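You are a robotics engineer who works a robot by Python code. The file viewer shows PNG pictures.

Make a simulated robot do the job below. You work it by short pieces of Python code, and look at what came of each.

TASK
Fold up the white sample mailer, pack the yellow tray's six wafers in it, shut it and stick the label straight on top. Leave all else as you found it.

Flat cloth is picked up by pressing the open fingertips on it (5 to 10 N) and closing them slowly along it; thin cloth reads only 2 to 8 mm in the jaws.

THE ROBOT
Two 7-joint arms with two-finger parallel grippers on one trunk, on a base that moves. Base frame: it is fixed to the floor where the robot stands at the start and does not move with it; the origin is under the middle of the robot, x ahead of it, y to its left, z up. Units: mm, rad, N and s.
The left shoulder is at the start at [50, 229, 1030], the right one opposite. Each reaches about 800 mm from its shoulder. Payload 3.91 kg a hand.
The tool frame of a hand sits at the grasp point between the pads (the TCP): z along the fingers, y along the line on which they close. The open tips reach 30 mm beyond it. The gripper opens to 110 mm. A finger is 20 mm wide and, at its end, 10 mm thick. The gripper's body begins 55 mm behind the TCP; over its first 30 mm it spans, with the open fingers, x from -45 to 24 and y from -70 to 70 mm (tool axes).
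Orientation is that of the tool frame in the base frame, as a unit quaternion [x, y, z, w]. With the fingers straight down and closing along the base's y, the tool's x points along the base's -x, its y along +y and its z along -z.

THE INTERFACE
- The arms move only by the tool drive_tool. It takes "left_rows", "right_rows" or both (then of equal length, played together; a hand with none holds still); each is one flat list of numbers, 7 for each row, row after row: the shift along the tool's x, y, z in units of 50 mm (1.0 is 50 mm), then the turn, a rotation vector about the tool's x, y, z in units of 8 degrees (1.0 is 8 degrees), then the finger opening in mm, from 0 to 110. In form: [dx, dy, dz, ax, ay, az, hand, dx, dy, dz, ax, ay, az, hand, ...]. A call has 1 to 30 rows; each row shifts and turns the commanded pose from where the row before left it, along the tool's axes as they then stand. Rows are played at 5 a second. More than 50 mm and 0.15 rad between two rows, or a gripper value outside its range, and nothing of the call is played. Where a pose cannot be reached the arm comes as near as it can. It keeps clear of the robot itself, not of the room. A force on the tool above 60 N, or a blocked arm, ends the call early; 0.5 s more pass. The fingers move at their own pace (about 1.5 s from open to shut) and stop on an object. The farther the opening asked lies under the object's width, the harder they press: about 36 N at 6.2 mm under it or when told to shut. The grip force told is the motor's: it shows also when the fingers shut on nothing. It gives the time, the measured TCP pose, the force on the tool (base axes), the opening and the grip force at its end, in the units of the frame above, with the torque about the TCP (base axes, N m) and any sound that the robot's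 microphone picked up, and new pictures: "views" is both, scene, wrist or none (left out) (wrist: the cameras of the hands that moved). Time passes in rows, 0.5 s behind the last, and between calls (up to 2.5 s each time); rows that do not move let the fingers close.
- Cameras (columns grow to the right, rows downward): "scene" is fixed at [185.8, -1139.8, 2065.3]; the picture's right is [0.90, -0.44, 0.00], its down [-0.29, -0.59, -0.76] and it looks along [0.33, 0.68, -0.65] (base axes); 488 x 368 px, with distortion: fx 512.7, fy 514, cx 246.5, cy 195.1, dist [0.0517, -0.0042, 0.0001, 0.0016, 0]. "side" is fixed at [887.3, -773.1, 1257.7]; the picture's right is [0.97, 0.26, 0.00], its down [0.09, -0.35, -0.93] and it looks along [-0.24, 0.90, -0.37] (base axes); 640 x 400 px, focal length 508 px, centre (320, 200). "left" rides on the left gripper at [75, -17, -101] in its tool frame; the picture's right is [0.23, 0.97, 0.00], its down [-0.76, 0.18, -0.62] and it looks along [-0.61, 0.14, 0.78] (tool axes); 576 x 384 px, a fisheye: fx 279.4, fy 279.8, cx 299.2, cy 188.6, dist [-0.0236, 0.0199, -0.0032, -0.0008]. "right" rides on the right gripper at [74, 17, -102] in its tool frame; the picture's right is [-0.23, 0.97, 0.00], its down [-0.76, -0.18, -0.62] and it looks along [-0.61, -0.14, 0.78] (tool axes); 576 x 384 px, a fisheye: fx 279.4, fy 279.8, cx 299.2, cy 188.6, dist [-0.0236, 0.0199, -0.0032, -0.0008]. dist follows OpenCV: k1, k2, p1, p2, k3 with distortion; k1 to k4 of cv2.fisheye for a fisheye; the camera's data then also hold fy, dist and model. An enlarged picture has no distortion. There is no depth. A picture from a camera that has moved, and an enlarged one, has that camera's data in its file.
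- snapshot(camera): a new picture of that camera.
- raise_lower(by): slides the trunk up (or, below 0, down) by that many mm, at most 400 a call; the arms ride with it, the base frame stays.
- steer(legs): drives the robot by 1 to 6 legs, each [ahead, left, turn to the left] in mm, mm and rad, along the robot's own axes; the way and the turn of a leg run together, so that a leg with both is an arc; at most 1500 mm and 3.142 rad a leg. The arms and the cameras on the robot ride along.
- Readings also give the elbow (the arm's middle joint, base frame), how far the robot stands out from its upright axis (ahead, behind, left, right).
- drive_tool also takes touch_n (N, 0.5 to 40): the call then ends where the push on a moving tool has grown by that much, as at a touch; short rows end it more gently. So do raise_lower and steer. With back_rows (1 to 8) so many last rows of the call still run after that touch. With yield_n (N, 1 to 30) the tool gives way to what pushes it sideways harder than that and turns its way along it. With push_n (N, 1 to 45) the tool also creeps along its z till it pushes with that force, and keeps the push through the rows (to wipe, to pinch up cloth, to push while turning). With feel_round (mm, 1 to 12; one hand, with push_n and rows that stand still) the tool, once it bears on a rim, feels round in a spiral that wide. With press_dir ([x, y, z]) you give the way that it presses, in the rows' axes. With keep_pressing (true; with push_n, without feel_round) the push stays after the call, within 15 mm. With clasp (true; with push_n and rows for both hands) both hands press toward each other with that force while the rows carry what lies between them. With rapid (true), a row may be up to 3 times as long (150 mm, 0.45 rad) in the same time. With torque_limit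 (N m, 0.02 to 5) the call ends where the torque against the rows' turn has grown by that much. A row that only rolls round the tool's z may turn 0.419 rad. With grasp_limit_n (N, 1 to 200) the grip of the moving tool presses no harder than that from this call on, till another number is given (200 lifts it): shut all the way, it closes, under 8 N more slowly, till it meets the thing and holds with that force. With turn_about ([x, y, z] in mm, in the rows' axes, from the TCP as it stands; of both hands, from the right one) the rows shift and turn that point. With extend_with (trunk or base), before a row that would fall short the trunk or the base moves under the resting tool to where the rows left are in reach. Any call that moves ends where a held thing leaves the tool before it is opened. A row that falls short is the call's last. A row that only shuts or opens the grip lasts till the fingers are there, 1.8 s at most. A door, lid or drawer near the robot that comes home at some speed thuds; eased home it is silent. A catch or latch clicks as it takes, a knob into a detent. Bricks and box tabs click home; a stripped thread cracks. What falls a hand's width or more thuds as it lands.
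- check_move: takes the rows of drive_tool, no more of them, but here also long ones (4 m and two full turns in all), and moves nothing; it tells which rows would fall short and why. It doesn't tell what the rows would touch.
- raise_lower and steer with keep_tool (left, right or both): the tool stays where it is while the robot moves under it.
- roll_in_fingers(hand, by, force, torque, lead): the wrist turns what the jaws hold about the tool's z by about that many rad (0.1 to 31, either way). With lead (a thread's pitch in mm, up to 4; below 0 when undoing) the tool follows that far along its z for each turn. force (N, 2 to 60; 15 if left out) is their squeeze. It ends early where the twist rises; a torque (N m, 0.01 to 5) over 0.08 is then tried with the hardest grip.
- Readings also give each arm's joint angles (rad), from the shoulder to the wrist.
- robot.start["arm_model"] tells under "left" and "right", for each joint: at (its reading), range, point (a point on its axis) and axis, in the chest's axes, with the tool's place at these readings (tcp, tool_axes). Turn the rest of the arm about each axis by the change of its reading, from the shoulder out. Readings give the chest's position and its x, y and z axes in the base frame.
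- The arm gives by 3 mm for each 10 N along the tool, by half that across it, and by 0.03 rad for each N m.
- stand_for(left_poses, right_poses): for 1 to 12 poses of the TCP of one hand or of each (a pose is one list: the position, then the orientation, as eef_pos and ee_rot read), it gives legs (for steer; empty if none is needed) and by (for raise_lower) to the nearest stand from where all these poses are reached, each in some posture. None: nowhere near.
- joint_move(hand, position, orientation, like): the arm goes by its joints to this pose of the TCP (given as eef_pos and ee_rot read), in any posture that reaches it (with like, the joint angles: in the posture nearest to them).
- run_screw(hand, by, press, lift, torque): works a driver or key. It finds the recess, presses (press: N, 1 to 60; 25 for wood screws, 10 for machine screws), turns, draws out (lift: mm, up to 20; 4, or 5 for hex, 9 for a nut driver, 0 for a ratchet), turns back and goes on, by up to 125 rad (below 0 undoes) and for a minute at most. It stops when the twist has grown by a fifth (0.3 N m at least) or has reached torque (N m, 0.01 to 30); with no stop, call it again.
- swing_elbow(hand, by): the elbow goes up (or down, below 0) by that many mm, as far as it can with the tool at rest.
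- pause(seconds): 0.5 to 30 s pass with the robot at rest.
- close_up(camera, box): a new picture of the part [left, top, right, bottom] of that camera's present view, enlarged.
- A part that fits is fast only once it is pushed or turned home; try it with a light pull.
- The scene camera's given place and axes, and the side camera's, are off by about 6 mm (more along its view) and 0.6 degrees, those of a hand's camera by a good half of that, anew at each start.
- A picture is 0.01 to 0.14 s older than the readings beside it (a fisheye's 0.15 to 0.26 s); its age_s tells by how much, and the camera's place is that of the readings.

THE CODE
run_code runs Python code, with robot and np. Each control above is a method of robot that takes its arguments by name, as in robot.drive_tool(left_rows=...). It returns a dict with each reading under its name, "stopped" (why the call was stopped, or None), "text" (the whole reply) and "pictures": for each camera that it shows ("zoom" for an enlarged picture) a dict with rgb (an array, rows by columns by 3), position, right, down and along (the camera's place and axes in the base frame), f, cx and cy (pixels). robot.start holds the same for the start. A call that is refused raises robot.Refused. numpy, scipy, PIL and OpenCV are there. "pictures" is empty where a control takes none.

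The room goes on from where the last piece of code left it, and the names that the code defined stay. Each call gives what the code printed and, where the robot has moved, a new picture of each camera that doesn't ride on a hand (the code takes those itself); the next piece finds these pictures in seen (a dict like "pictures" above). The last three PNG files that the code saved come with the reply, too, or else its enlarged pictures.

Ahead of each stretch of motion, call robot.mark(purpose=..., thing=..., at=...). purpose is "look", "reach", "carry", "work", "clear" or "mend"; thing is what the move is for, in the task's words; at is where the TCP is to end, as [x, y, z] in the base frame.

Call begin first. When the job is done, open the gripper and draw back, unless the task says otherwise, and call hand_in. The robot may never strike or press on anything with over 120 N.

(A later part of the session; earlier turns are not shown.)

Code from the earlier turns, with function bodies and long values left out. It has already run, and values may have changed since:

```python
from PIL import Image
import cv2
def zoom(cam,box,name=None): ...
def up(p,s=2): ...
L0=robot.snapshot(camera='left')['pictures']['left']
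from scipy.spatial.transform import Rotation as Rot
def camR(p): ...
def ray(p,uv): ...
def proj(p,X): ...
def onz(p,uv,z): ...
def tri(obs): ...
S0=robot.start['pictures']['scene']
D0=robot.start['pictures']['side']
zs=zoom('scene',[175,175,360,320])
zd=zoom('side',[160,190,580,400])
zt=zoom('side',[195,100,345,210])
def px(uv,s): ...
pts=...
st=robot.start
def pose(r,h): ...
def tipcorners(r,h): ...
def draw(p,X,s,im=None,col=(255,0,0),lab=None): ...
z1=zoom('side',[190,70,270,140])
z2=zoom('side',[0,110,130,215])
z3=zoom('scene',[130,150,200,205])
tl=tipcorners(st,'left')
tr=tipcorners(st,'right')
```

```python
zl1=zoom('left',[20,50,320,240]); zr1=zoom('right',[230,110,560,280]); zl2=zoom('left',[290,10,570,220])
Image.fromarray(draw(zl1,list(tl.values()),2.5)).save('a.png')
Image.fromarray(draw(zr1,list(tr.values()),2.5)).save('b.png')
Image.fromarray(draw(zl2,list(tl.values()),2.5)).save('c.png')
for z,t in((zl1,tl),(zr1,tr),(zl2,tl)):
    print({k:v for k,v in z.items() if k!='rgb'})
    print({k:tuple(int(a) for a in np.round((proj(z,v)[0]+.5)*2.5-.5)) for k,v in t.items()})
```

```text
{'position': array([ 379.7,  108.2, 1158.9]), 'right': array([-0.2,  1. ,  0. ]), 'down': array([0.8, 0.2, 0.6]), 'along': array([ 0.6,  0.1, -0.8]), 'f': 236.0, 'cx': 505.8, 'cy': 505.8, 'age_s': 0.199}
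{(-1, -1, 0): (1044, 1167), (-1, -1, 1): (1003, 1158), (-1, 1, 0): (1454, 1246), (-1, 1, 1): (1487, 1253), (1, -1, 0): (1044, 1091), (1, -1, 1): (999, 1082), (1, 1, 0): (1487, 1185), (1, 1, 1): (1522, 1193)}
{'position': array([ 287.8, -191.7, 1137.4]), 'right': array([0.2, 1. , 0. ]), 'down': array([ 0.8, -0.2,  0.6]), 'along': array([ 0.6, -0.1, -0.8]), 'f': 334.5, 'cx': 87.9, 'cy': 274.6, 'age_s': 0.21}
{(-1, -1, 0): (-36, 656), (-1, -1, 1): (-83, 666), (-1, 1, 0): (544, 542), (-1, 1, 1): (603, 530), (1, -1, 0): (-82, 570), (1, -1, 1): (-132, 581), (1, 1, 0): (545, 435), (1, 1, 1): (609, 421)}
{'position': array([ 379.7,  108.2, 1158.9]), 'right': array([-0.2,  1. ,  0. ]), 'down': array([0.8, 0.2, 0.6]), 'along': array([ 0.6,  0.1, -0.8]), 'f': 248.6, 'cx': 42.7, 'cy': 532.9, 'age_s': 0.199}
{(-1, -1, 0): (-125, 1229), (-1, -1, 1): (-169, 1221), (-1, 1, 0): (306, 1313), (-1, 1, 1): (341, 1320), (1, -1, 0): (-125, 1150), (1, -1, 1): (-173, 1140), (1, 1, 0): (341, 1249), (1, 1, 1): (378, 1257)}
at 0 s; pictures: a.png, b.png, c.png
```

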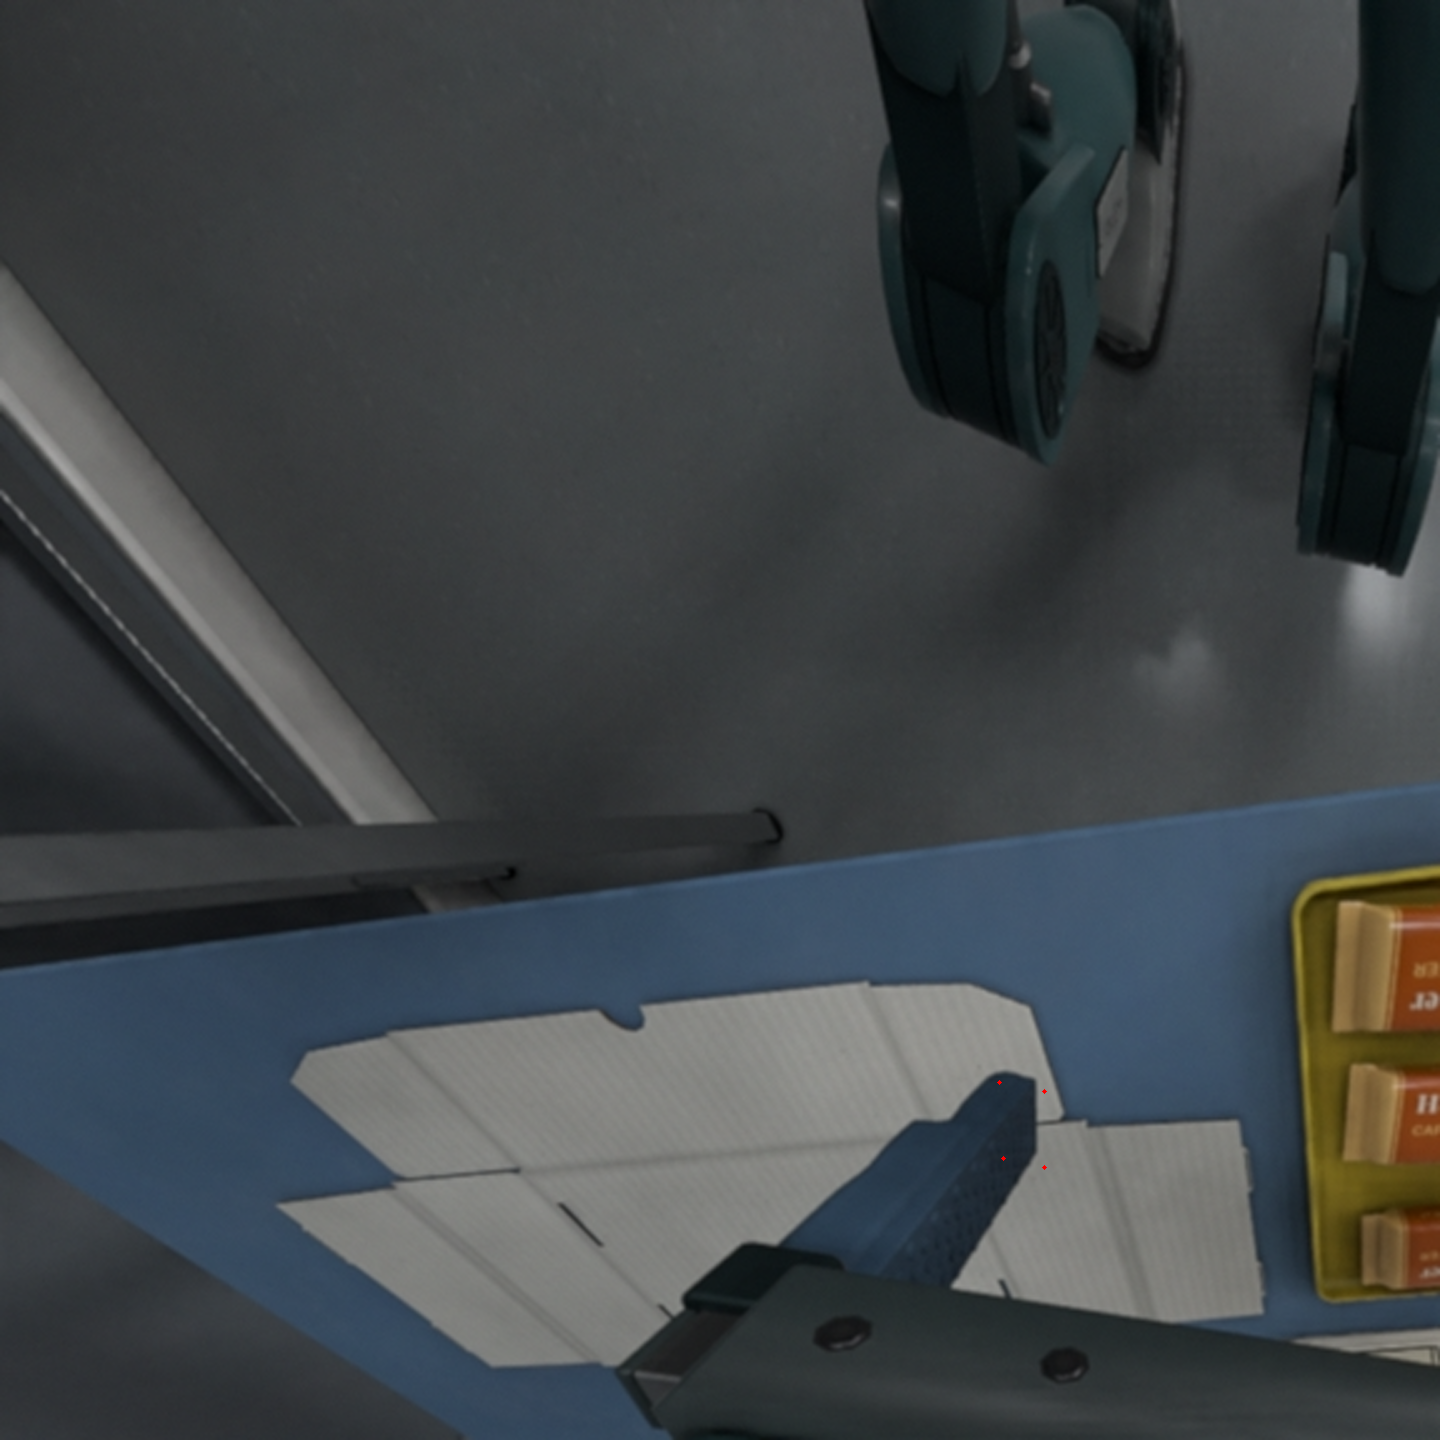

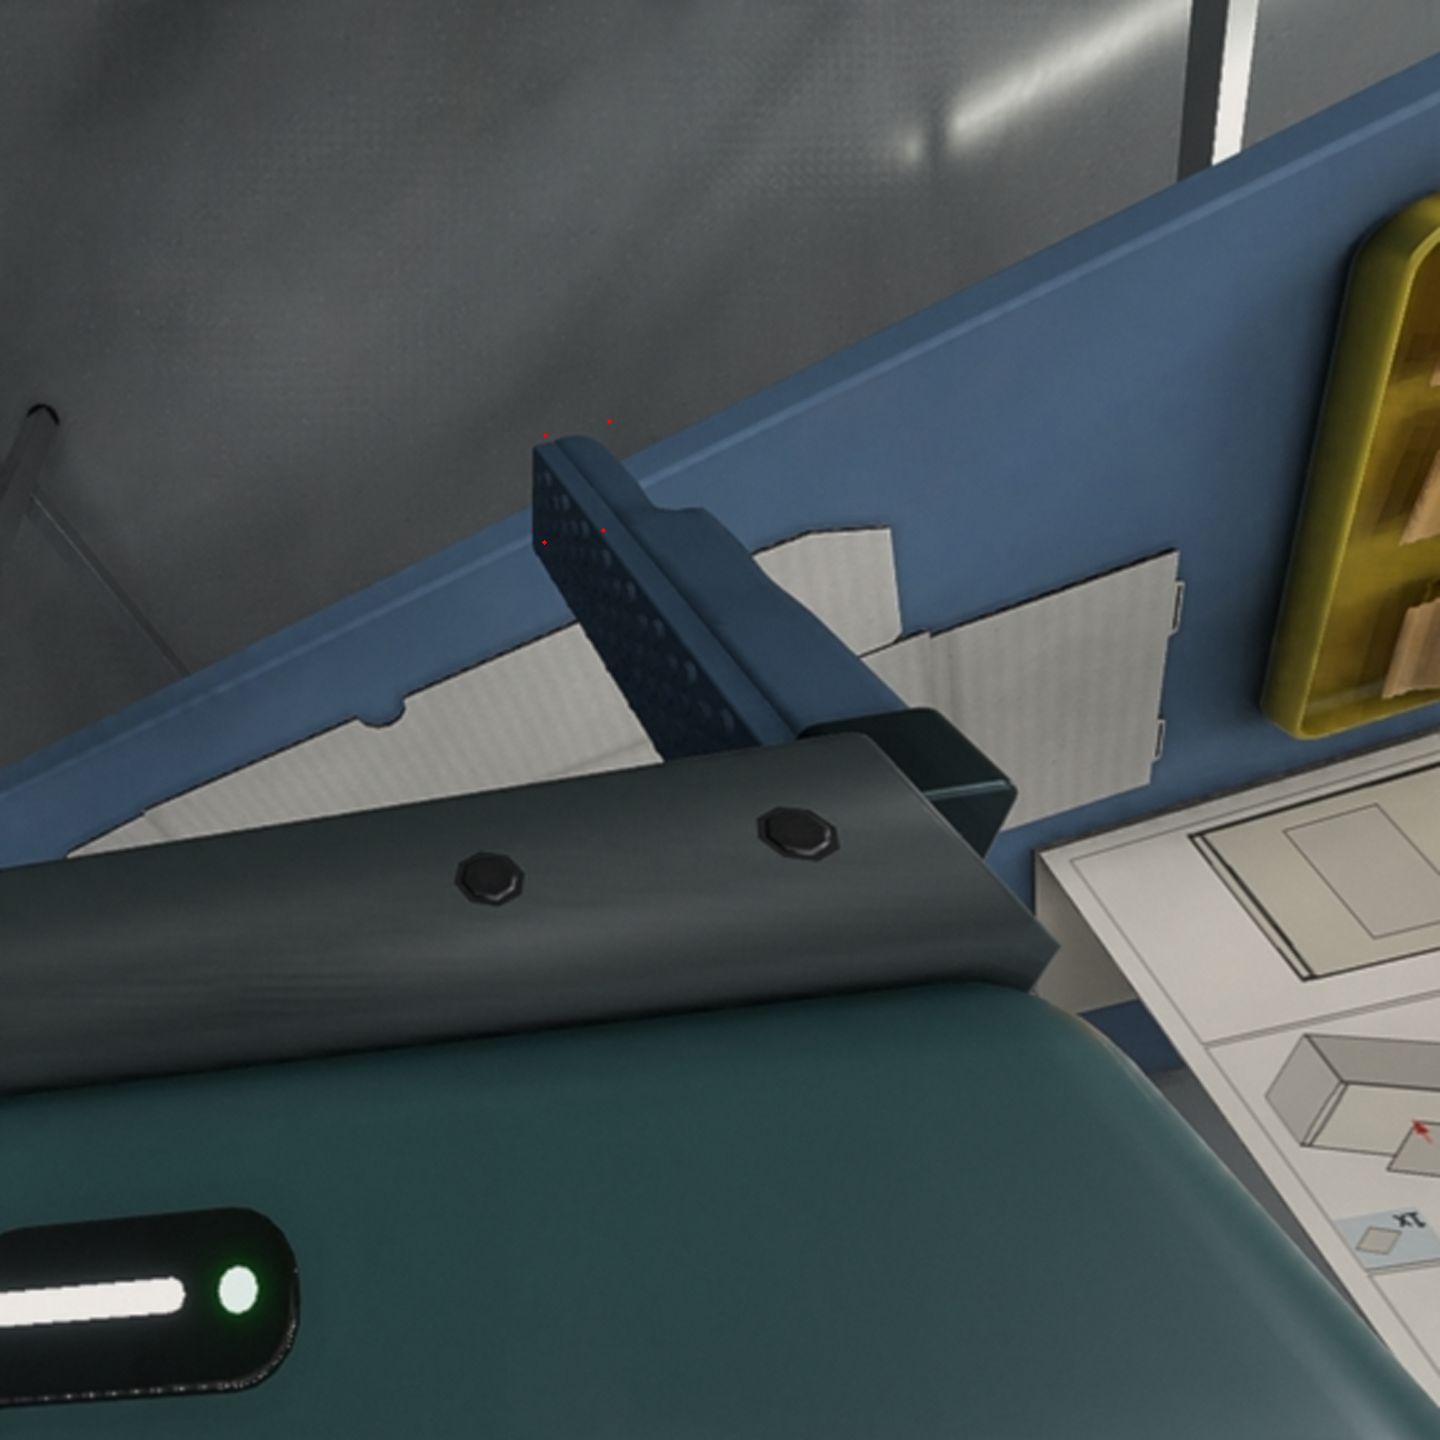

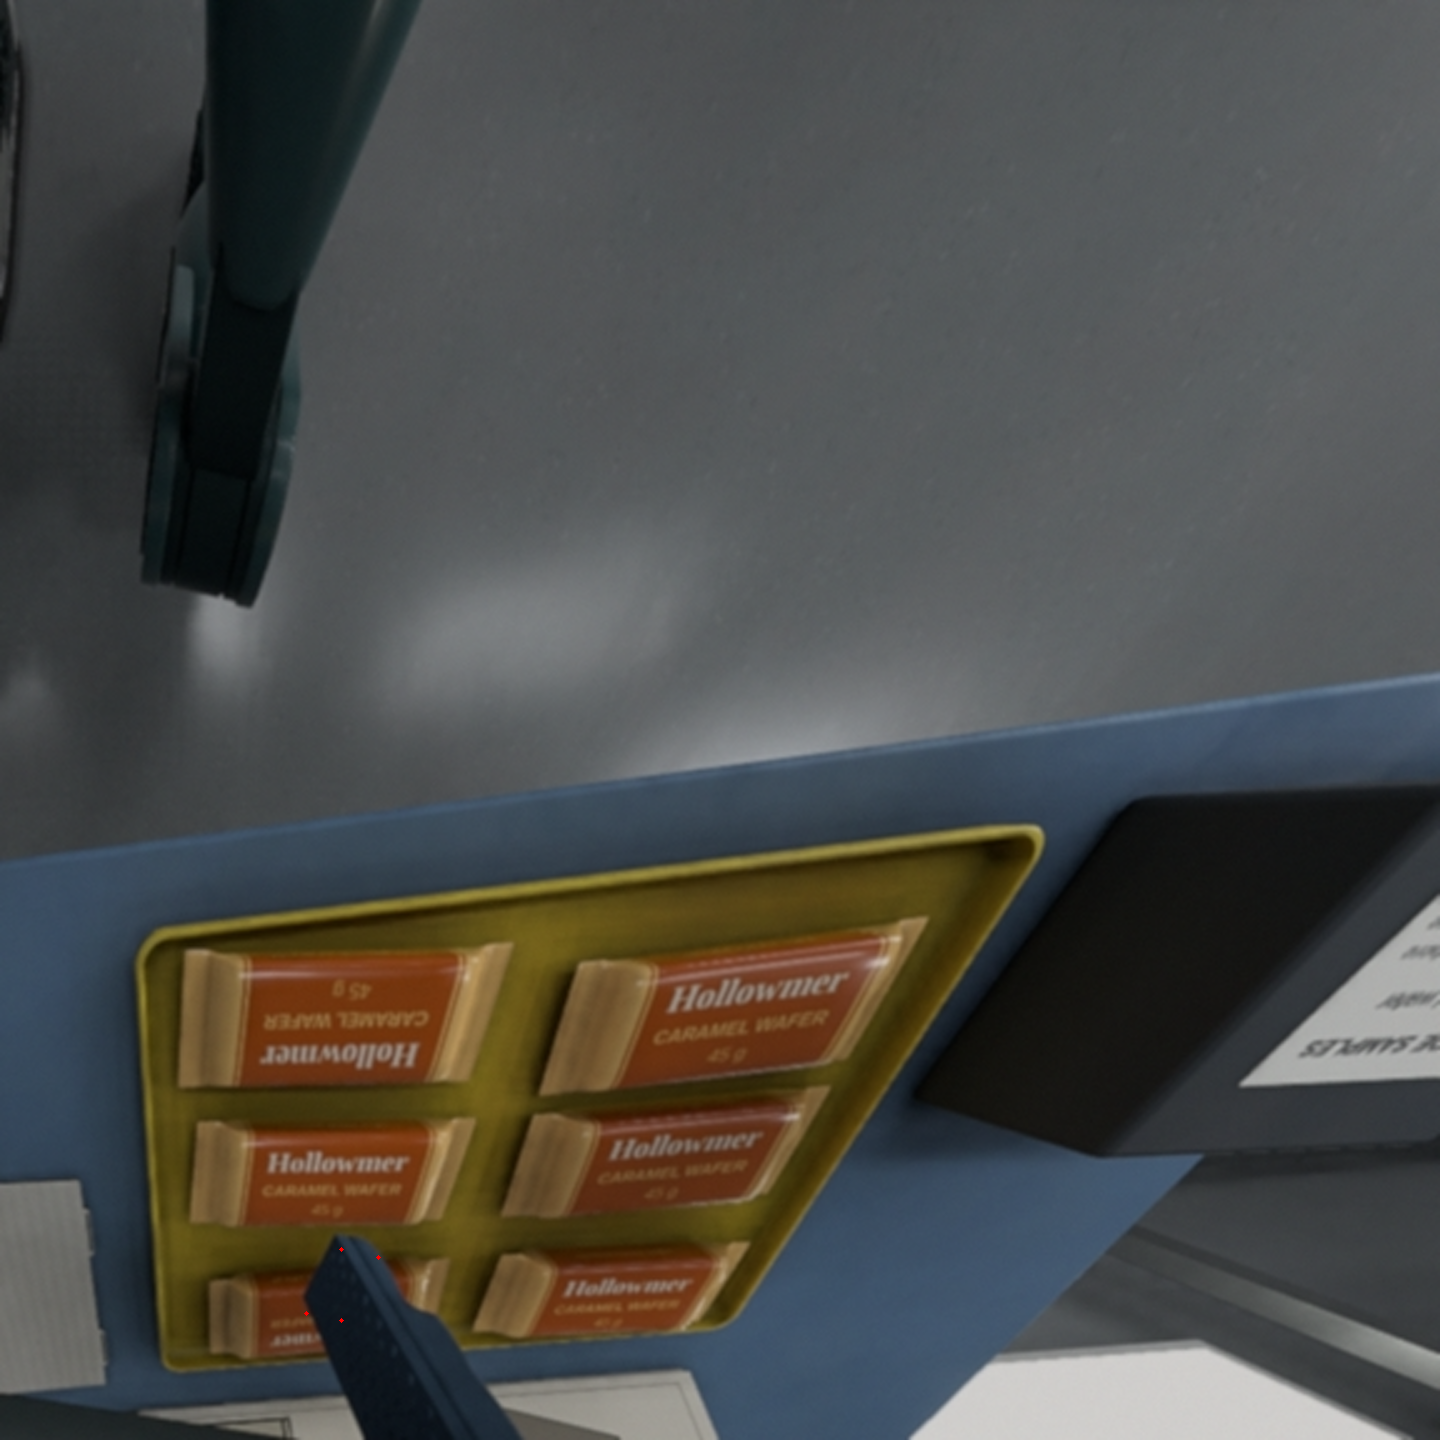

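```python
from scipy.optimize import least_squares
def corr(p,c):
    # c: rotvec (cam axes), shift (cam axes)
    q=dict(p); R=camR(p); R2=Rot.from_rotvec(c[:3]).as_matrix().T@R
    q['right'],q['down'],q['along']=R2; q['position']=np.array(p['position'],float)+c[3:6]@R
    return q
V={'s':(zs,3,'scene'),'d':(zd,2.4,'side'),'l':(zl1,2.5,'left'),'r':(zr1,2.5,'right'),'l2':(zl2,2.5,'left'),'z1':(z1,2,'side'),'z2':(z2,2,'side'),'z3':(z3,2,'scene')}
B={
'slotLF':dict(s=(361,457),d=(411,380)),'slotLB':dict(s=(504,364),d=(583,375)),
'slotRF':dict(s=(760,777),d=(390,679),l=(580,1224)),'slotRB':dict(s=(905,669),d=(620,670)),
'baseLF':dict(s=(284,494),d=(331,378)),'baseLB':dict(s=(564,318),d=(662,370)),
'baseRF':dict(s=(699,836),d=(280,690),l=(519,1170)),'baseRB':dict(s=(980,627),d=(727,675)),
'inLF':dict(s=(61,291),d=(364,247),l=(1239,1121),r=(1177,550)),
'inLB':dict(s=(307,147),d=(621,240),l=(1264,1312),r=(1151,782)),
'inRF':dict(s=(1031,1085),l=(277,1205)),'inRB':dict(s=(1283,873),l=(492,1367)),
'notchL':dict(s=(320,742),d=(128,505),l=(641,1005),r=(404,698)),
'notchR':dict(s=(356,775),d=(117,531),l=(600,1011),r=(358,720)),
'earLF1':dict(s=(67,474),d=(222,319),l=(1030,1006),r=(890,528)),
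'earLF2':dict(s=(79,520),d=(190,341),l=(971,984),r=(812,532)),
'earRF1':dict(s=(719,1033),d=(71,835),l=(291,1081)),'earRF2':dict(s=(648,1013),d=(47,789),l=(308,1052)),
'frontL':dict(s=(141,591),d=(166,385),l=(868,983)),'frontR':dict(s=(550,944),d=(62,699),l=(387,1033),r=(146,811)),
'topLF':dict(s=(165,399),d=(342,311),l=(1086,1121),r=(929,632)),'topRF':dict(s=(852,962),d=(258,849),l=(393,1184)),
'topRB':dict(s=(1130,741),d=(758,828)),'topLB':dict(s=(441,229),d=(648,302)),
'flapR1':dict(s=(1402,467),d=(1340,761)),'flapR2':dict(s=(1322,530),d=(1183,767)),
'flapL1':dict(s=(781,59),d=(1031,306)),'flapL2':dict(s=(702,106),d=(932,309)),
'earRB1':dict(s=(1210,649),d=(939,799)),'earRB2':dict(s=(1186,601),d=(958,749)),
'earLB1':dict(s=(551,179),d=(763,305)),'earLB2':dict(s=(609,193),d=(796,323)),
'lidR':dict(s=(1320,350),d=(1342,637)),'lidL':dict(s=(935,100),d=(1137,365)),
'backR':dict(s=(1105,533),d=(944,666)),'backL':dict(s=(689,238),d=(822,367)),
}
K=[(tl[(-1,1,0)],'z1',(756,552)),(tl[(1,1,0)],'z1',(654,548)),(tl[(-1,-1,1)],'z1',(455,714)),(tl[(1,-1,1)],'z1',(344,707)),
(tr[(-1,1,0)],'z2',(742,503)),(tr[(1,1,0)],'z2',(657,495)),(tr[(-1,-1,1)],'z2',(285,725)),(tr[(1,-1,1)],'z2',(191,715)),
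(tl[(1,-1,1)],'z3',(411,591)),(tl[(-1,-1,1)],'z3',(498,567)),(tl[(1,1,0)],'z3',(257,294)),
(tl[(1,-1,0)],'l',(1036,1079)),(tl[(-1,-1,0)],'l',(1036,1154)),(tl[(1,1,0)],'l2',(338,1235)),(tl[(-1,1,0)],'l2',(303,1297)),
(tr[(1,1,0)],'r',(533,447)),(tr[(-1,1,0)],'r',(533,552))]
cams=['scene','side','left','right']; names=list(B)
def res(x):
    C={c:x[6*i:6*i+6]*[.01,.01,.01,1,1,1] for i,c in enumerate(cams)}
    P={k:corr(v[0],C[v[2]]) for k,v in V.items()}
    z=x[24]; r=[]
    for i,n in enumerate(names):
        X=np.r_[x[25+2*i:27+2*i],z]
        for k,uv in B[n].items(): r+=list((proj(P[k],X)[0]-px(uv,V[k][1]))/0.7)
    for X,k,uv in K: r+=list((proj(P[k],X)[0]-px(uv,V[k][1]))/(1.5 if k[0]=='z' else 1.0))
    for i,c in enumerate(cams):
        s=np.array([.7,.7,.7,5,5,9]) if i<2 else np.array([.4,.4,.4,2.5,2.5,4])
        r+=list(x[6*i:6*i+6]/s)
    return np.array(r)
x0=np.r_[np.zeros(24),864,np.concatenate([onz(zs,px(B[n]['s'],3),864)[0,:2] for n in names])]
sol=least_squares(res,x0,loss='soft_l1'); x=sol.x
print(sol.cost,np.sqrt(np.mean(sol.fun**2)),'z',x[24]); 
CC={c:x[6*i:6*i+6]*[.01,.01,.01,1,1,1] for i,c in enumerate(cams)}
print(np.round(x[:24].reshape(4,6),2).tolist())
cov=np.linalg.inv(sol.jac.T@sol.jac); print(np.sqrt(np.diag(cov))[24:29])
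W={n:x[25+2*i:27+2*i] for i,n in enumerate(names)}
ctr=np.mean([W[k] for k in('baseLF','baseLB','baseRF','baseRB')],0)
d=sum(W[a]-W[b] for a,b in [('inLF','inRF'),('inLB','inRB'),('earLF1','earRF1'),('flapL1','flapR1'),('topLF','topRF'),('topLB','topRB')])
yaw=np.arctan2(-d[0],d[1]); print('ctr',ctr,'yaw',yaw)
R2=np.array([[np.cos(yaw),np.sin(yaw)],[-np.sin(yaw),np.cos(yaw)]])
for n in names: print(n,W[n],R2@(W[n]-ctr))
```

```text
30.637666434584126 0.5612087035222495 z 862.5435997716772
[[-0.22, -1.98, -1.24, 4.97, 1.54, -2.24], [-0.17, -0.19, 0.39, 0.98, 1.67, 0.83], [0.38, -0.5, 0.26, 1.69, 3.79, -0.03], [-0.08, 0.44, -0.06, -0.03, -0.97, -3.57]]
[0.5 0.8 1.2 0.9 1.3]
ctr [ 677.3 -125.7] yaw 0.31697999229793694
slotLF [600.8 -24.1] [-41.1 120.4]
slotLB [678.8   2. ] [ 41.2 120.8]
slotRF [ 675.4 -252.7] [ -41.4 -120.1]
slotRB [ 753.6 -226.7] [  41.1 -119.7]
baseLF [562.9 -31. ] [-79.2 125.6]
baseLB [714.3  17.1] [ 79.7 124.1]
baseRF [ 640.5 -268.9] [ -79.6 -124.7]
baseRB [ 791.5 -219.8] [  79.2 -125.1]
inLF [518.7 126.8] [-72.  289.3]
inLB [654.9 172.5] [ 71.7 290.4]
inRF [ 699.9 -423.2] [ -71.3 -289.8]
inRB [ 835.6 -378.8] [  71.5 -289.9]
notchL [ 525.4 -164.1] [-156.3   10.9]
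notchR [ 532.3 -184.8] [-156.2  -11. ]
earLF1 [483.5  18. ] [-139.3  197. ]
earLF2 [479.3  -9.3] [-151.9  172.3]
earRF1 [ 606.9 -355.7] [-138.6 -196.6]
earRF2 [ 587.4 -336.6] [-151.1 -172.4]
frontL [489.8 -56.7] [-156.7  124. ]
frontR [ 567.5 -291.8] [-156.1 -123.6]
topLF [537.7  45.6] [-79.2 206.2]
topRF [ 667.  -346.6] [ -78.6 -206.7]
topRB [ 816.3 -297.7] [  78.4 -206.8]
topLB [688.9  94.3] [ 79.6 205.4]
flapR1 [ 997.8 -215.8] [ 276.5 -185.5]
flapR2 [ 947.2 -232.4] [ 223.2 -185.5]
flapL1 [882.8 137.3] [277.2 185.8]
flapL2 [833.5 121.7] [225.5 186.4]
earRB1 [ 870.5 -269.2] [ 138.8 -196.6]
earRB2 [ 874.6 -242.2] [ 151.2 -172.2]
earLB1 [748.  104.6] [139.  196.8]
earLB2 [768.3  85.1] [152.1 171.9]
lidR [1006.  -139.8] [ 307.9 -115.8]
lidL [935.   79.6] [308.8 114.7]
backR [ 865.6 -195. ] [ 157.3 -124.5]
backL [787.8  41. ] [157.  123.9]
at 0 s; pictures: none, as the robot has not moved
```

```python
def fix(p,cam): return corr(p,CC[cam])
def zf(cam,box): return fix(zoom(cam,box),cam)
def snap(cam): return fix(robot.snapshot(camera=cam)['pictures'][cam],cam)
Z0=862.5
class Fr:
    def __init__(s,c,yaw,z=Z0): s.o=np.r_[c[:2],z]; s.yaw=yaw; s.R=Rot.from_euler('z',yaw)
    def w(s,p): return s.R.apply(np.array(p,float))+s.o
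    def l(s,p): return s.R.inv().apply(np.array(p,float)-s.o)
T=Fr(ctr,yaw)   # fixed table frame = blank at start
def rect(p,F,ur,vr,h=0,s=2,grid=20,gl=True):
    # image: up = +u, left = +v
    us=np.arange(ur[1],ur[0],-1/s); vs=np.arange(vr[1],vr[0],-1/s)
    U,Vv=np.meshgrid(us,vs,indexing='ij')
    uv=proj(p,F.w(np.c_[U.ravel(),Vv.ravel(),np.full(U.size,h)])).reshape(U.shape+(2,)).astype(np.float32)
    im=cv2.remap(p['rgb'],uv[...,0],uv[...,1],cv2.INTER_CUBIC)
    for u in range(int(np.ceil(ur[0]/grid))*grid,int(ur[1]),grid):
        y=int(round((ur[1]-u)*s)); cv2.line(im,(0,y),(8,y),(255,255,0)); cv2.putText(im,str(u),(10,y+4),0,0.35,(255,255,0))
        if gl:
            for v in range(int(np.ceil(vr[0]/grid))*grid,int(vr[1]),grid):
                cv2.circle(im,(int(round((vr[1]-v)*s)),y),1,(255,0,0),-1)
    for v in range(int(np.ceil(vr[0]/grid))*grid,int(vr[1]),grid):
        xx=int(round((vr[1]-v)*s)); cv2.line(im,(xx,0),(xx,8),(255,255,0)); cv2.putText(im,str(v),(xx-12,20),0,0.33,(255,255,0))
    return im
def save(im,n): Image.fromarray(im).save(n)
save(rect(fix(zs,'scene'),T,(-200,420),(-320,320),s=2.2),'a.png')
save(rect(fix(S0,'scene'),T,(-400,600),(-600,1000),s=0.9,grid=100),'b.png')
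a=zf('side',[220,300,430,400]); save(rect(a,T,(-100,100),(-230,-100),s=6,grid=10),'c.png')
```

```text
at 0 s; pictures: a.png, b.png, c.png
```

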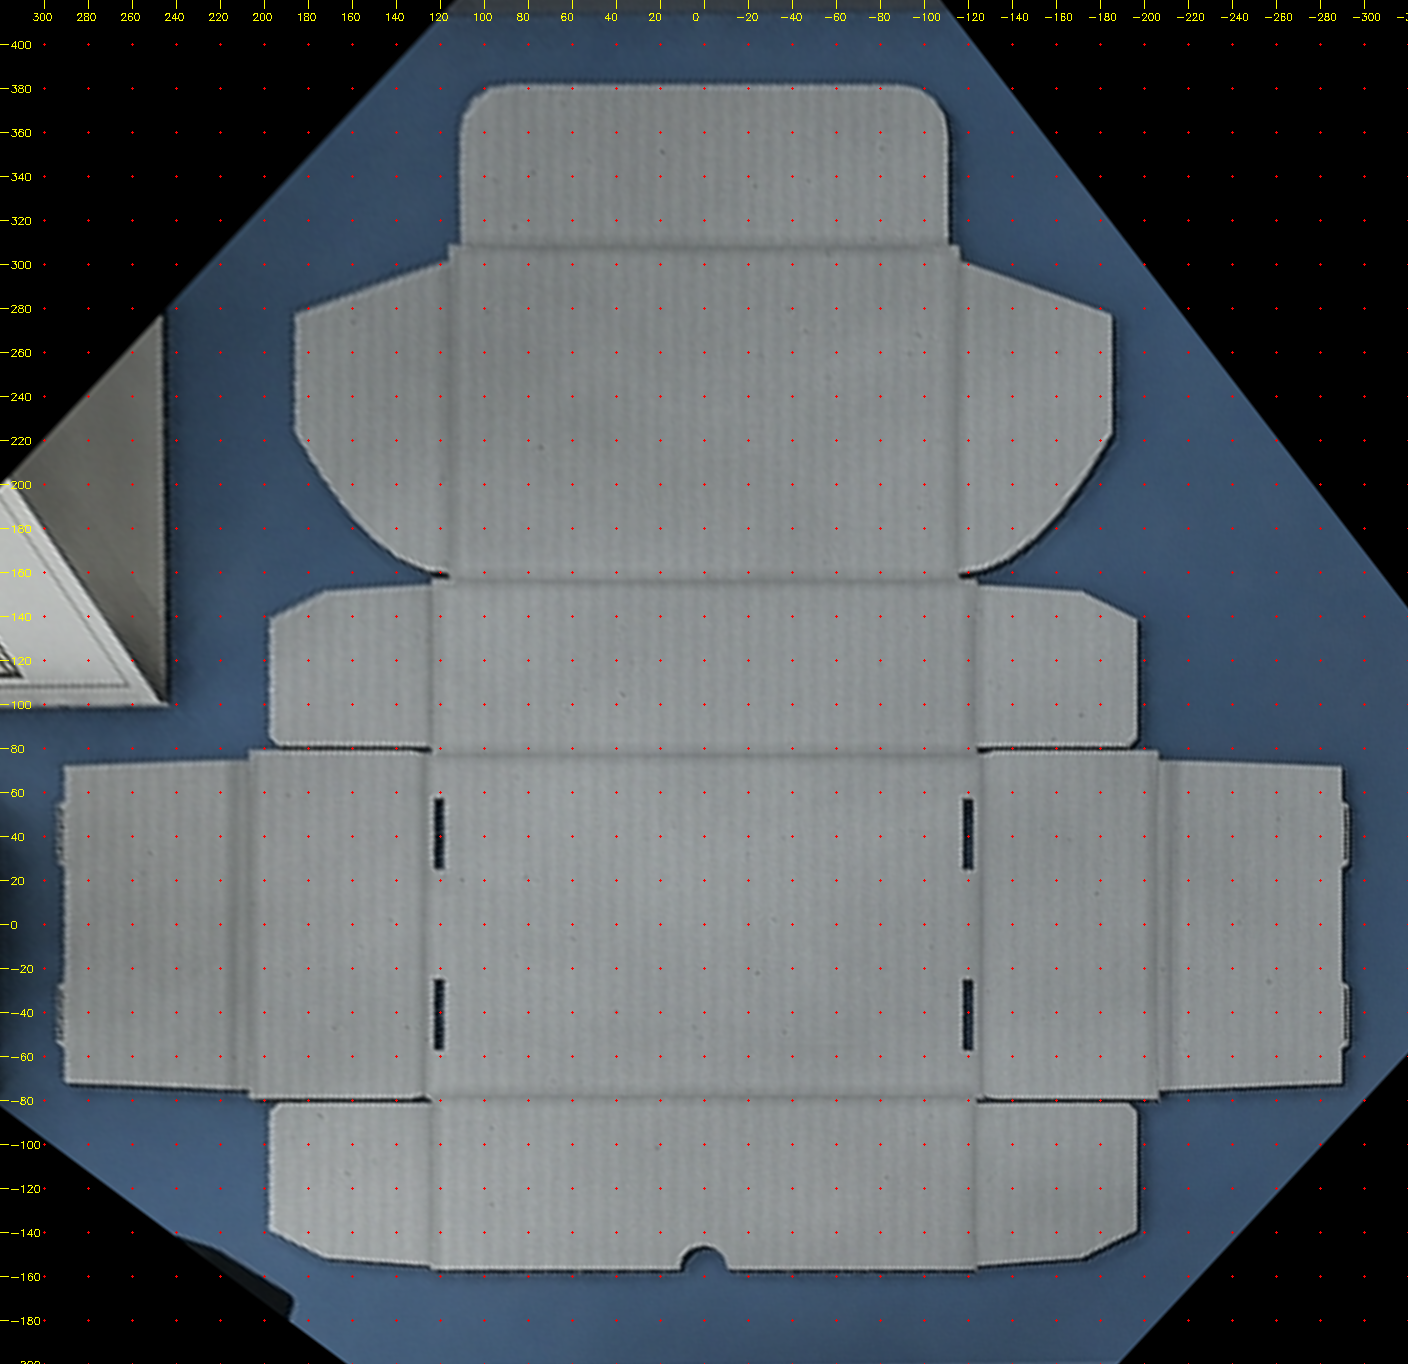

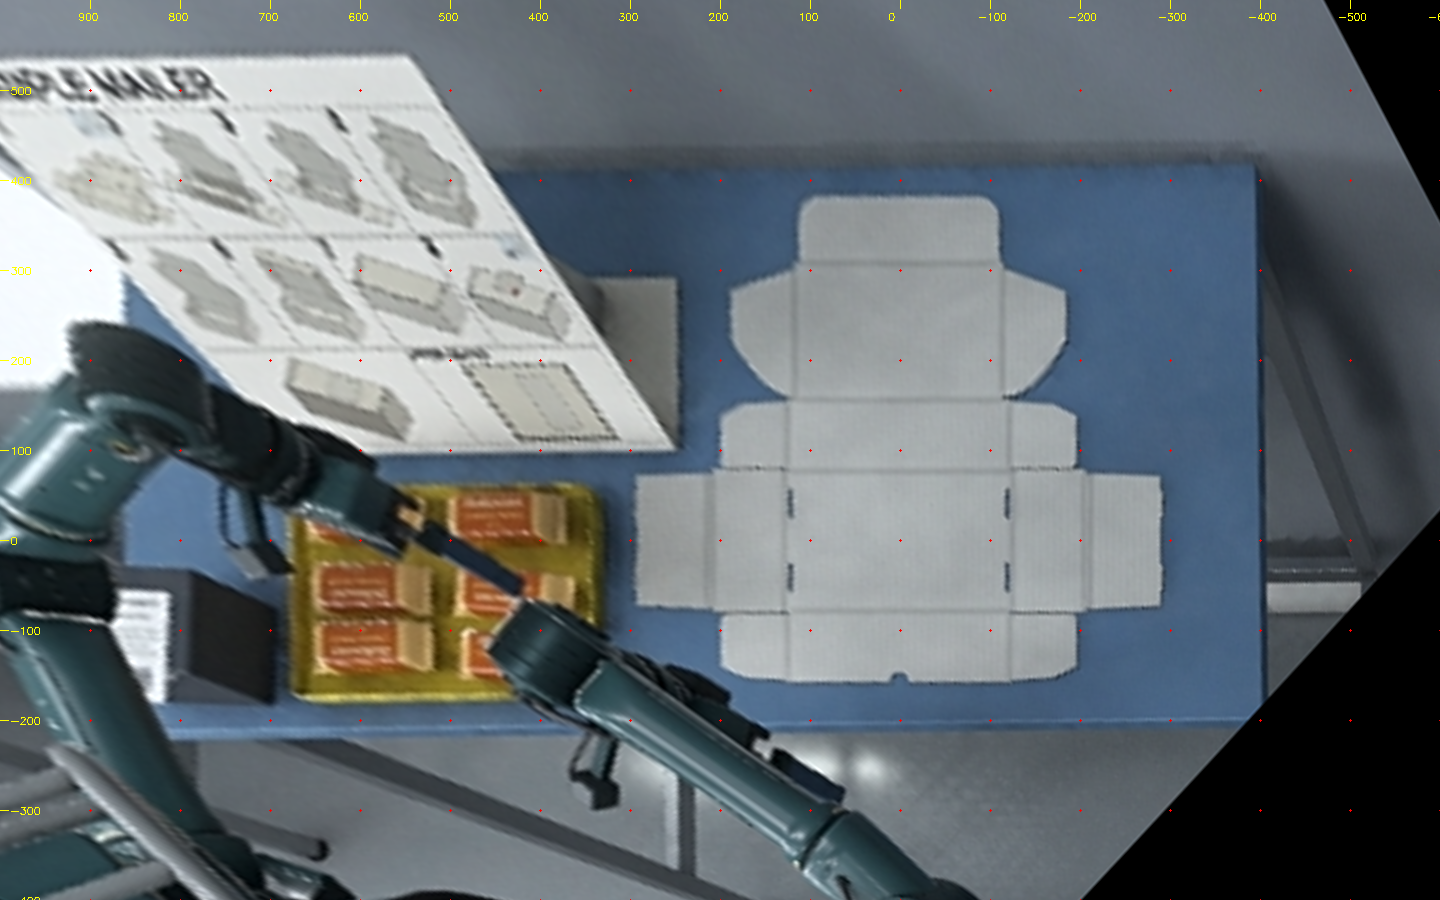

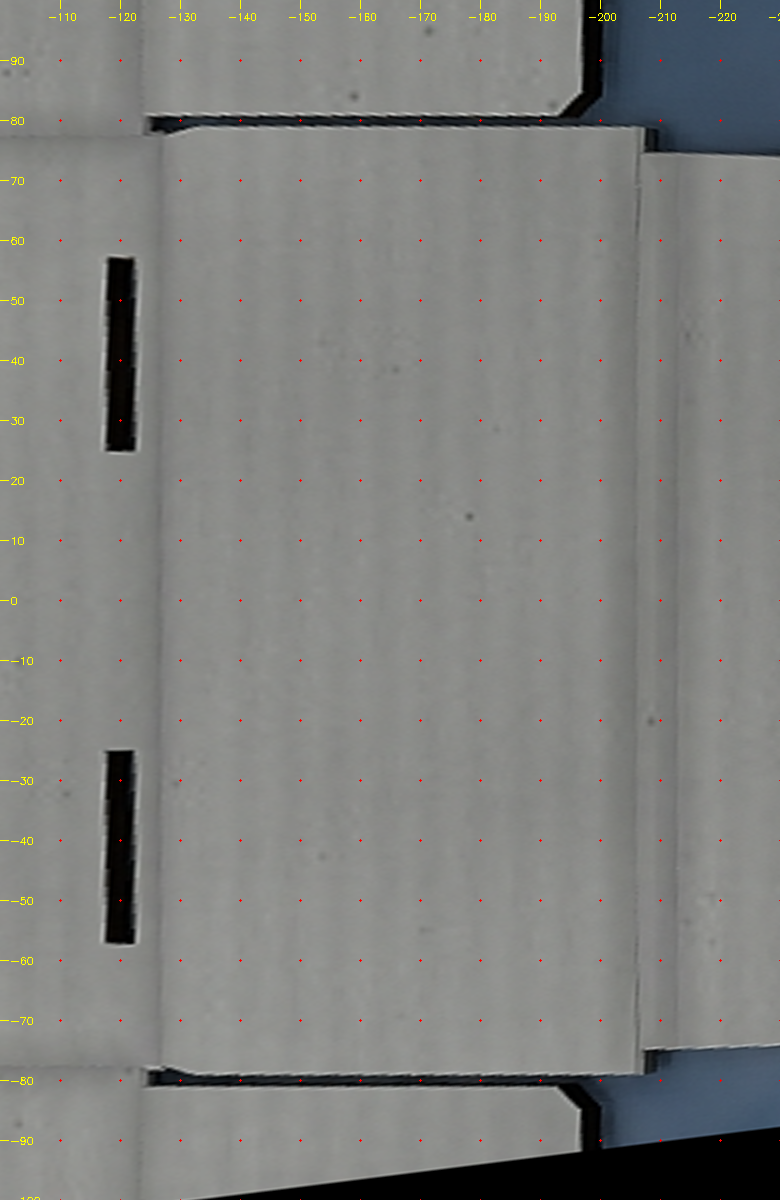

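```python
def rectP(p,o,ax,ay,xr,yr,s=3,grid=20):
    xs=np.arange(xr[0],xr[1],1/s); ys=np.arange(yr[0],yr[1],1/s)
    X,Y=np.meshgrid(xs,ys)
    P=np.array(o)+X.reshape(-1,1)*np.array(ax)+Y.reshape(-1,1)*np.array(ay)
    uv=proj(p,P).reshape(X.shape+(2,)).astype(np.float32)
    im=cv2.remap(p['rgb'],uv[...,0],uv[...,1],cv2.INTER_CUBIC)
    for a in range(int(np.ceil(xr[0]/grid))*grid,int(xr[1]),grid):
        cv2.putText(im,str(a),(int((a-xr[0])*s)-10,12),0,0.35,(255,255,0))
        for b in range(int(np.ceil(yr[0]/grid))*grid,int(yr[1]),grid): cv2.circle(im,(int((a-xr[0])*s),int((b-yr[0])*s)),1,(255,0,0),-1)
    for b in range(int(np.ceil(yr[0]/grid))*grid,int(yr[1]),grid): cv2.putText(im,str(b),(0,int((b-yr[0])*s)+4),0,0.35,(255,255,0))
    return im
a=zf('side',[130,0,290,135]); b=zf('scene',[105,100,200,200])
pl,Rl=pose(st,'left')
g=lambda im:(255*(im/255.)**0.55).astype(np.uint8)
save(g(np.hstack([rectP(a,pl,Rl.apply([1,0,0]),Rl.apply([0,0,1]),(-100,140),(-260,50)),rectP(b,pl,Rl.apply([1,0,0]),Rl.apply([0,0,1]),(-100,140),(-260,50))])),'a.png')
save(g(up(zf('side',[0,0,220,400]),2)),'b.png')
c=zf('scene',[190,140,235,190]); d=zf('scene',[68,132,120,172])
save(np.hstack([up(c,1.5),up(d,1.5)]),'c.png')
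print(T.l(pl),T.l([0,0,0]))
```

```text
[-134.7  309.4  195.7] [-604.4  330.5 -862.5]
at 0 s; pictures: a.png, b.png, c.png
```

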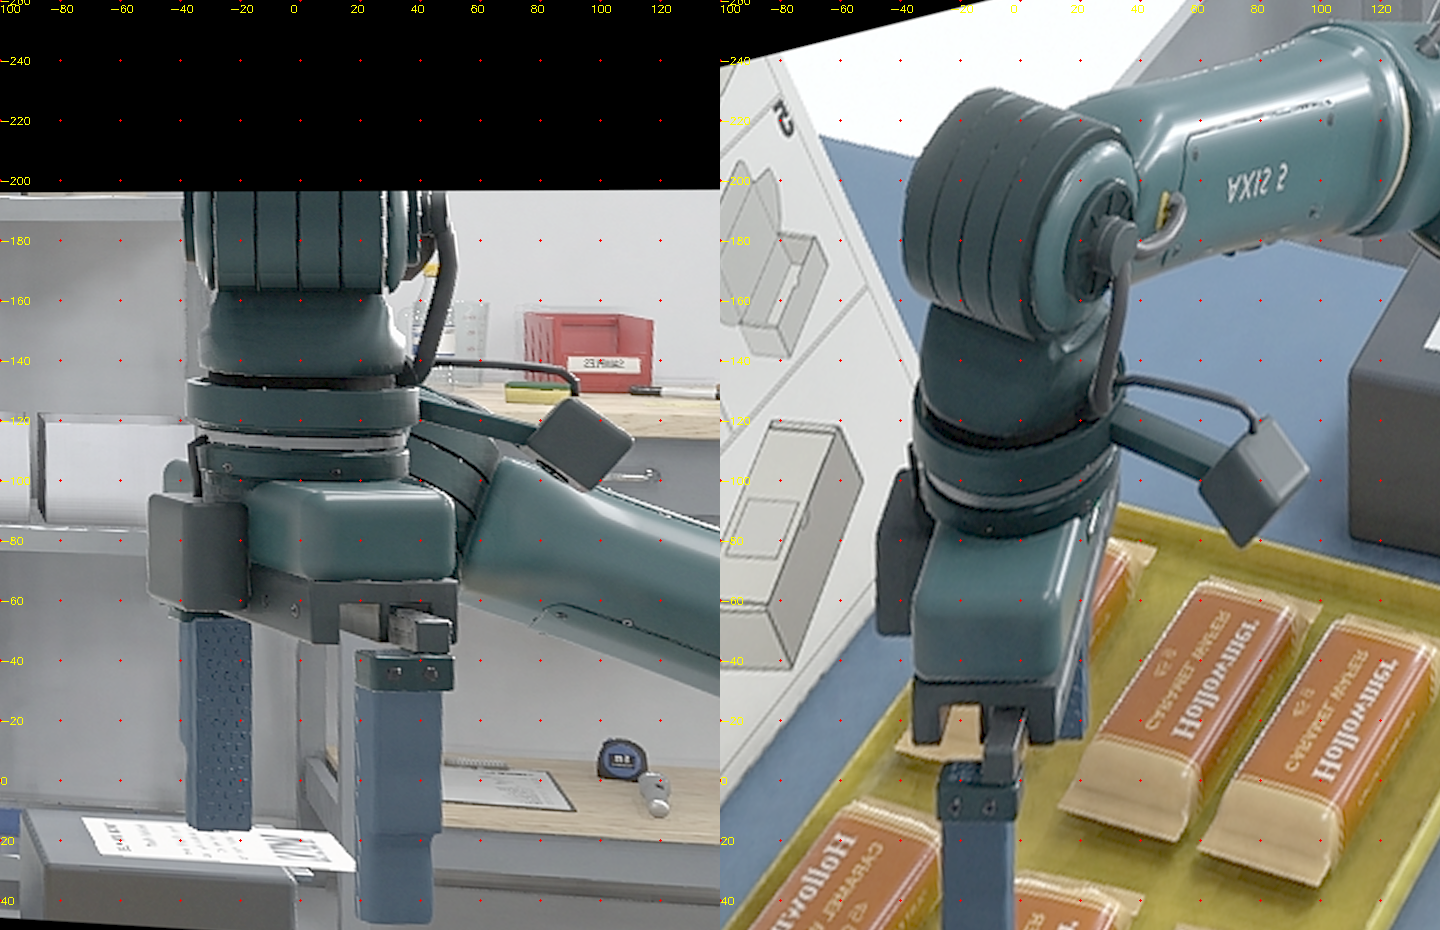

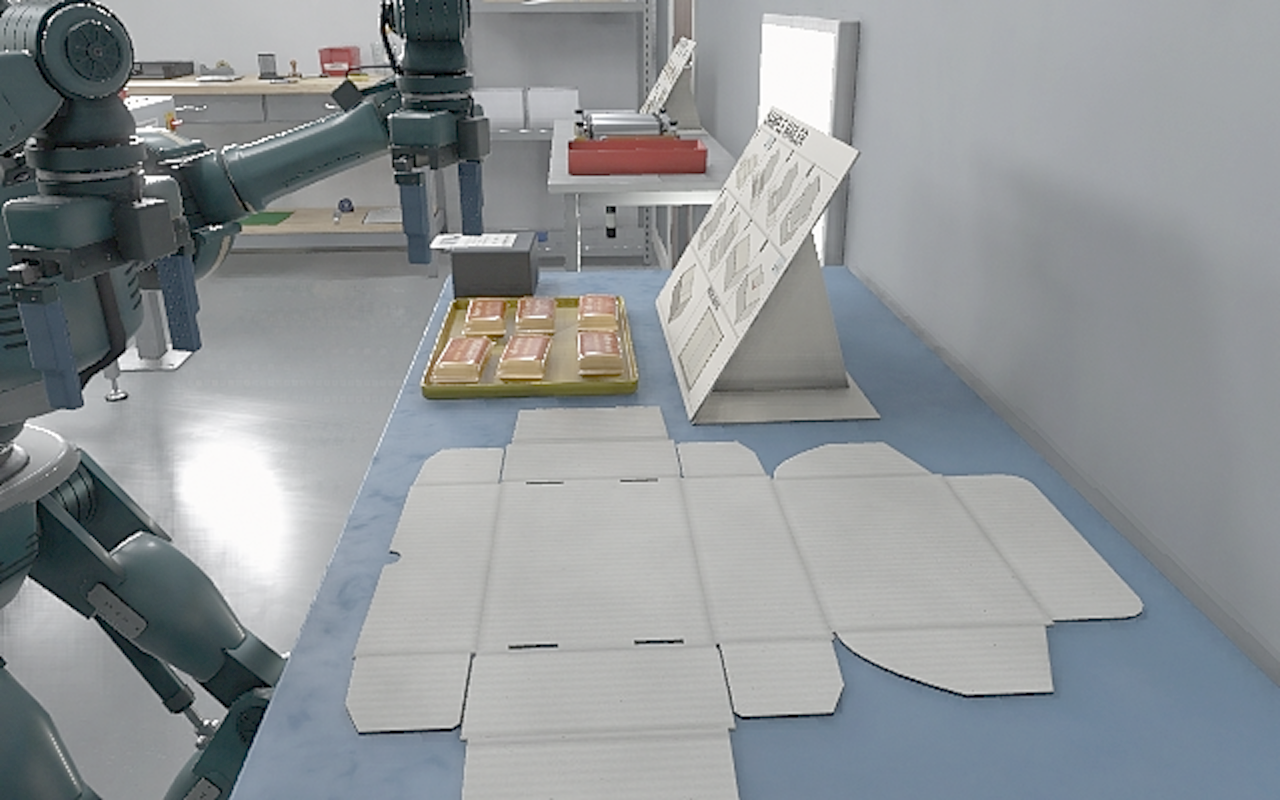

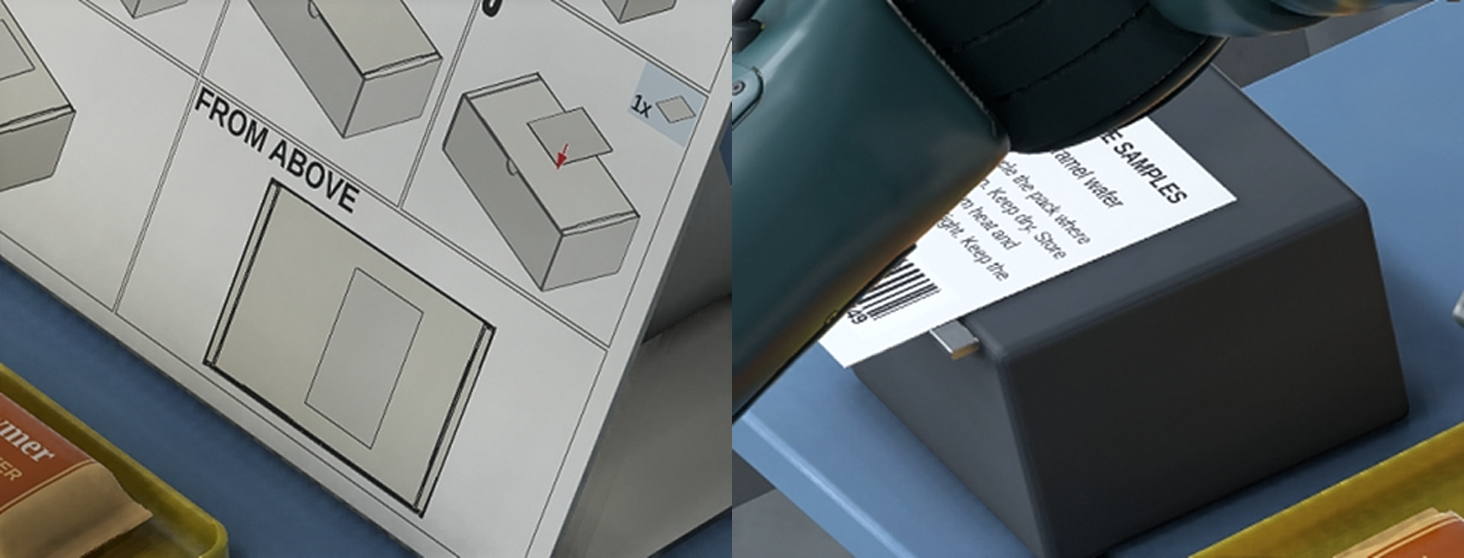

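```python
Sf=fix(S0,'scene'); Df=fix(D0,'side')
for n,a_,b_ in [('card bl near',(227,195.5),(346,211)),('card top near',(257.5,118),(429,75)),('card top far',(180.5,74.5),(384,53.5))]:
    X,e=tri([(Sf,a_),(Df,b_)]); print(n,T.l(X),e)
o=tri([(Sf,(227,195.5)),(Df,(346,211))])[0]; t1=tri([(Sf,(257.5,118)),(Df,(429,75))])[0]; t2=tri([(Sf,(180.5,74.5)),(Df,(384,53.5))])[0]
axx=(t1-t2)/np.linalg.norm(t1-t2); ayy=(o-t1); ayy-=axx*(ayy@axx); ayy/=np.linalg.norm(ayy)
save(rectP(c,o,axx,ayy,(-230,0),(-150,0),s=5,grid=10),'a.png')
AM=st['arm_model']
def fk(h,q):
    m=AM[h]; R=np.eye(3); t=np.zeros(3); P=[]
    for i in range(7):
        p=np.array(m['point'][i]); a=np.array(m['axis'][i]); P.append(R@p+t)
        Ri=Rot.from_rotvec(a/np.linalg.norm(a)*(q[i]-m['at'][i])).as_matrix()
        t=R@(p-Ri@p)+t; R=R@Ri
    return R@np.array(m['tcp'])+t, R@np.array(m['tool_axes']).T, np.array(P)
def ik(h,p,R,q0):
    lo,hi=np.array(AM[h]['range']).T; lo=lo+.03; hi=hi-.03
    q0=np.clip(q0,lo+1e-3,hi-1e-3)
    def f(q):
        a,b,_=fk(h,q); return np.r_[a-p,200*Rot.from_matrix(b@R.T).as_rotvec(),1.0*(q-q0)]
    s=least_squares(f,q0,bounds=(lo,hi),max_nfev=60); return s.x,np.linalg.norm(s.fun[:6])
print(fk('left',st['left_joint angles'])[0],fk('left',st['left_joint angles'])[2])
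save(g(up(zf('scene',[0,130,240,368]),2.5)),'b.png')
```

```text
card bl near [101.8 245.6   1.6] [0.9, 0.9]
card top near [247.2 243.3 263.8] [0.6, 0.6]
card top far [240.7 663.1 262.5] [1.9, 1.9]
[453.  126.2  27.2] [[ 50.  164.6   0. ]
 [ 50.  229.    0. ]
 [126.4 274.5  27.2]
 [312.3 363.5  98.1]
 [368.1 294.7 139.9]
 [452.7 125.9 217.2]
 [452.8 126.  162.2]]
at 0 s; pictures: a.png, b.png
```

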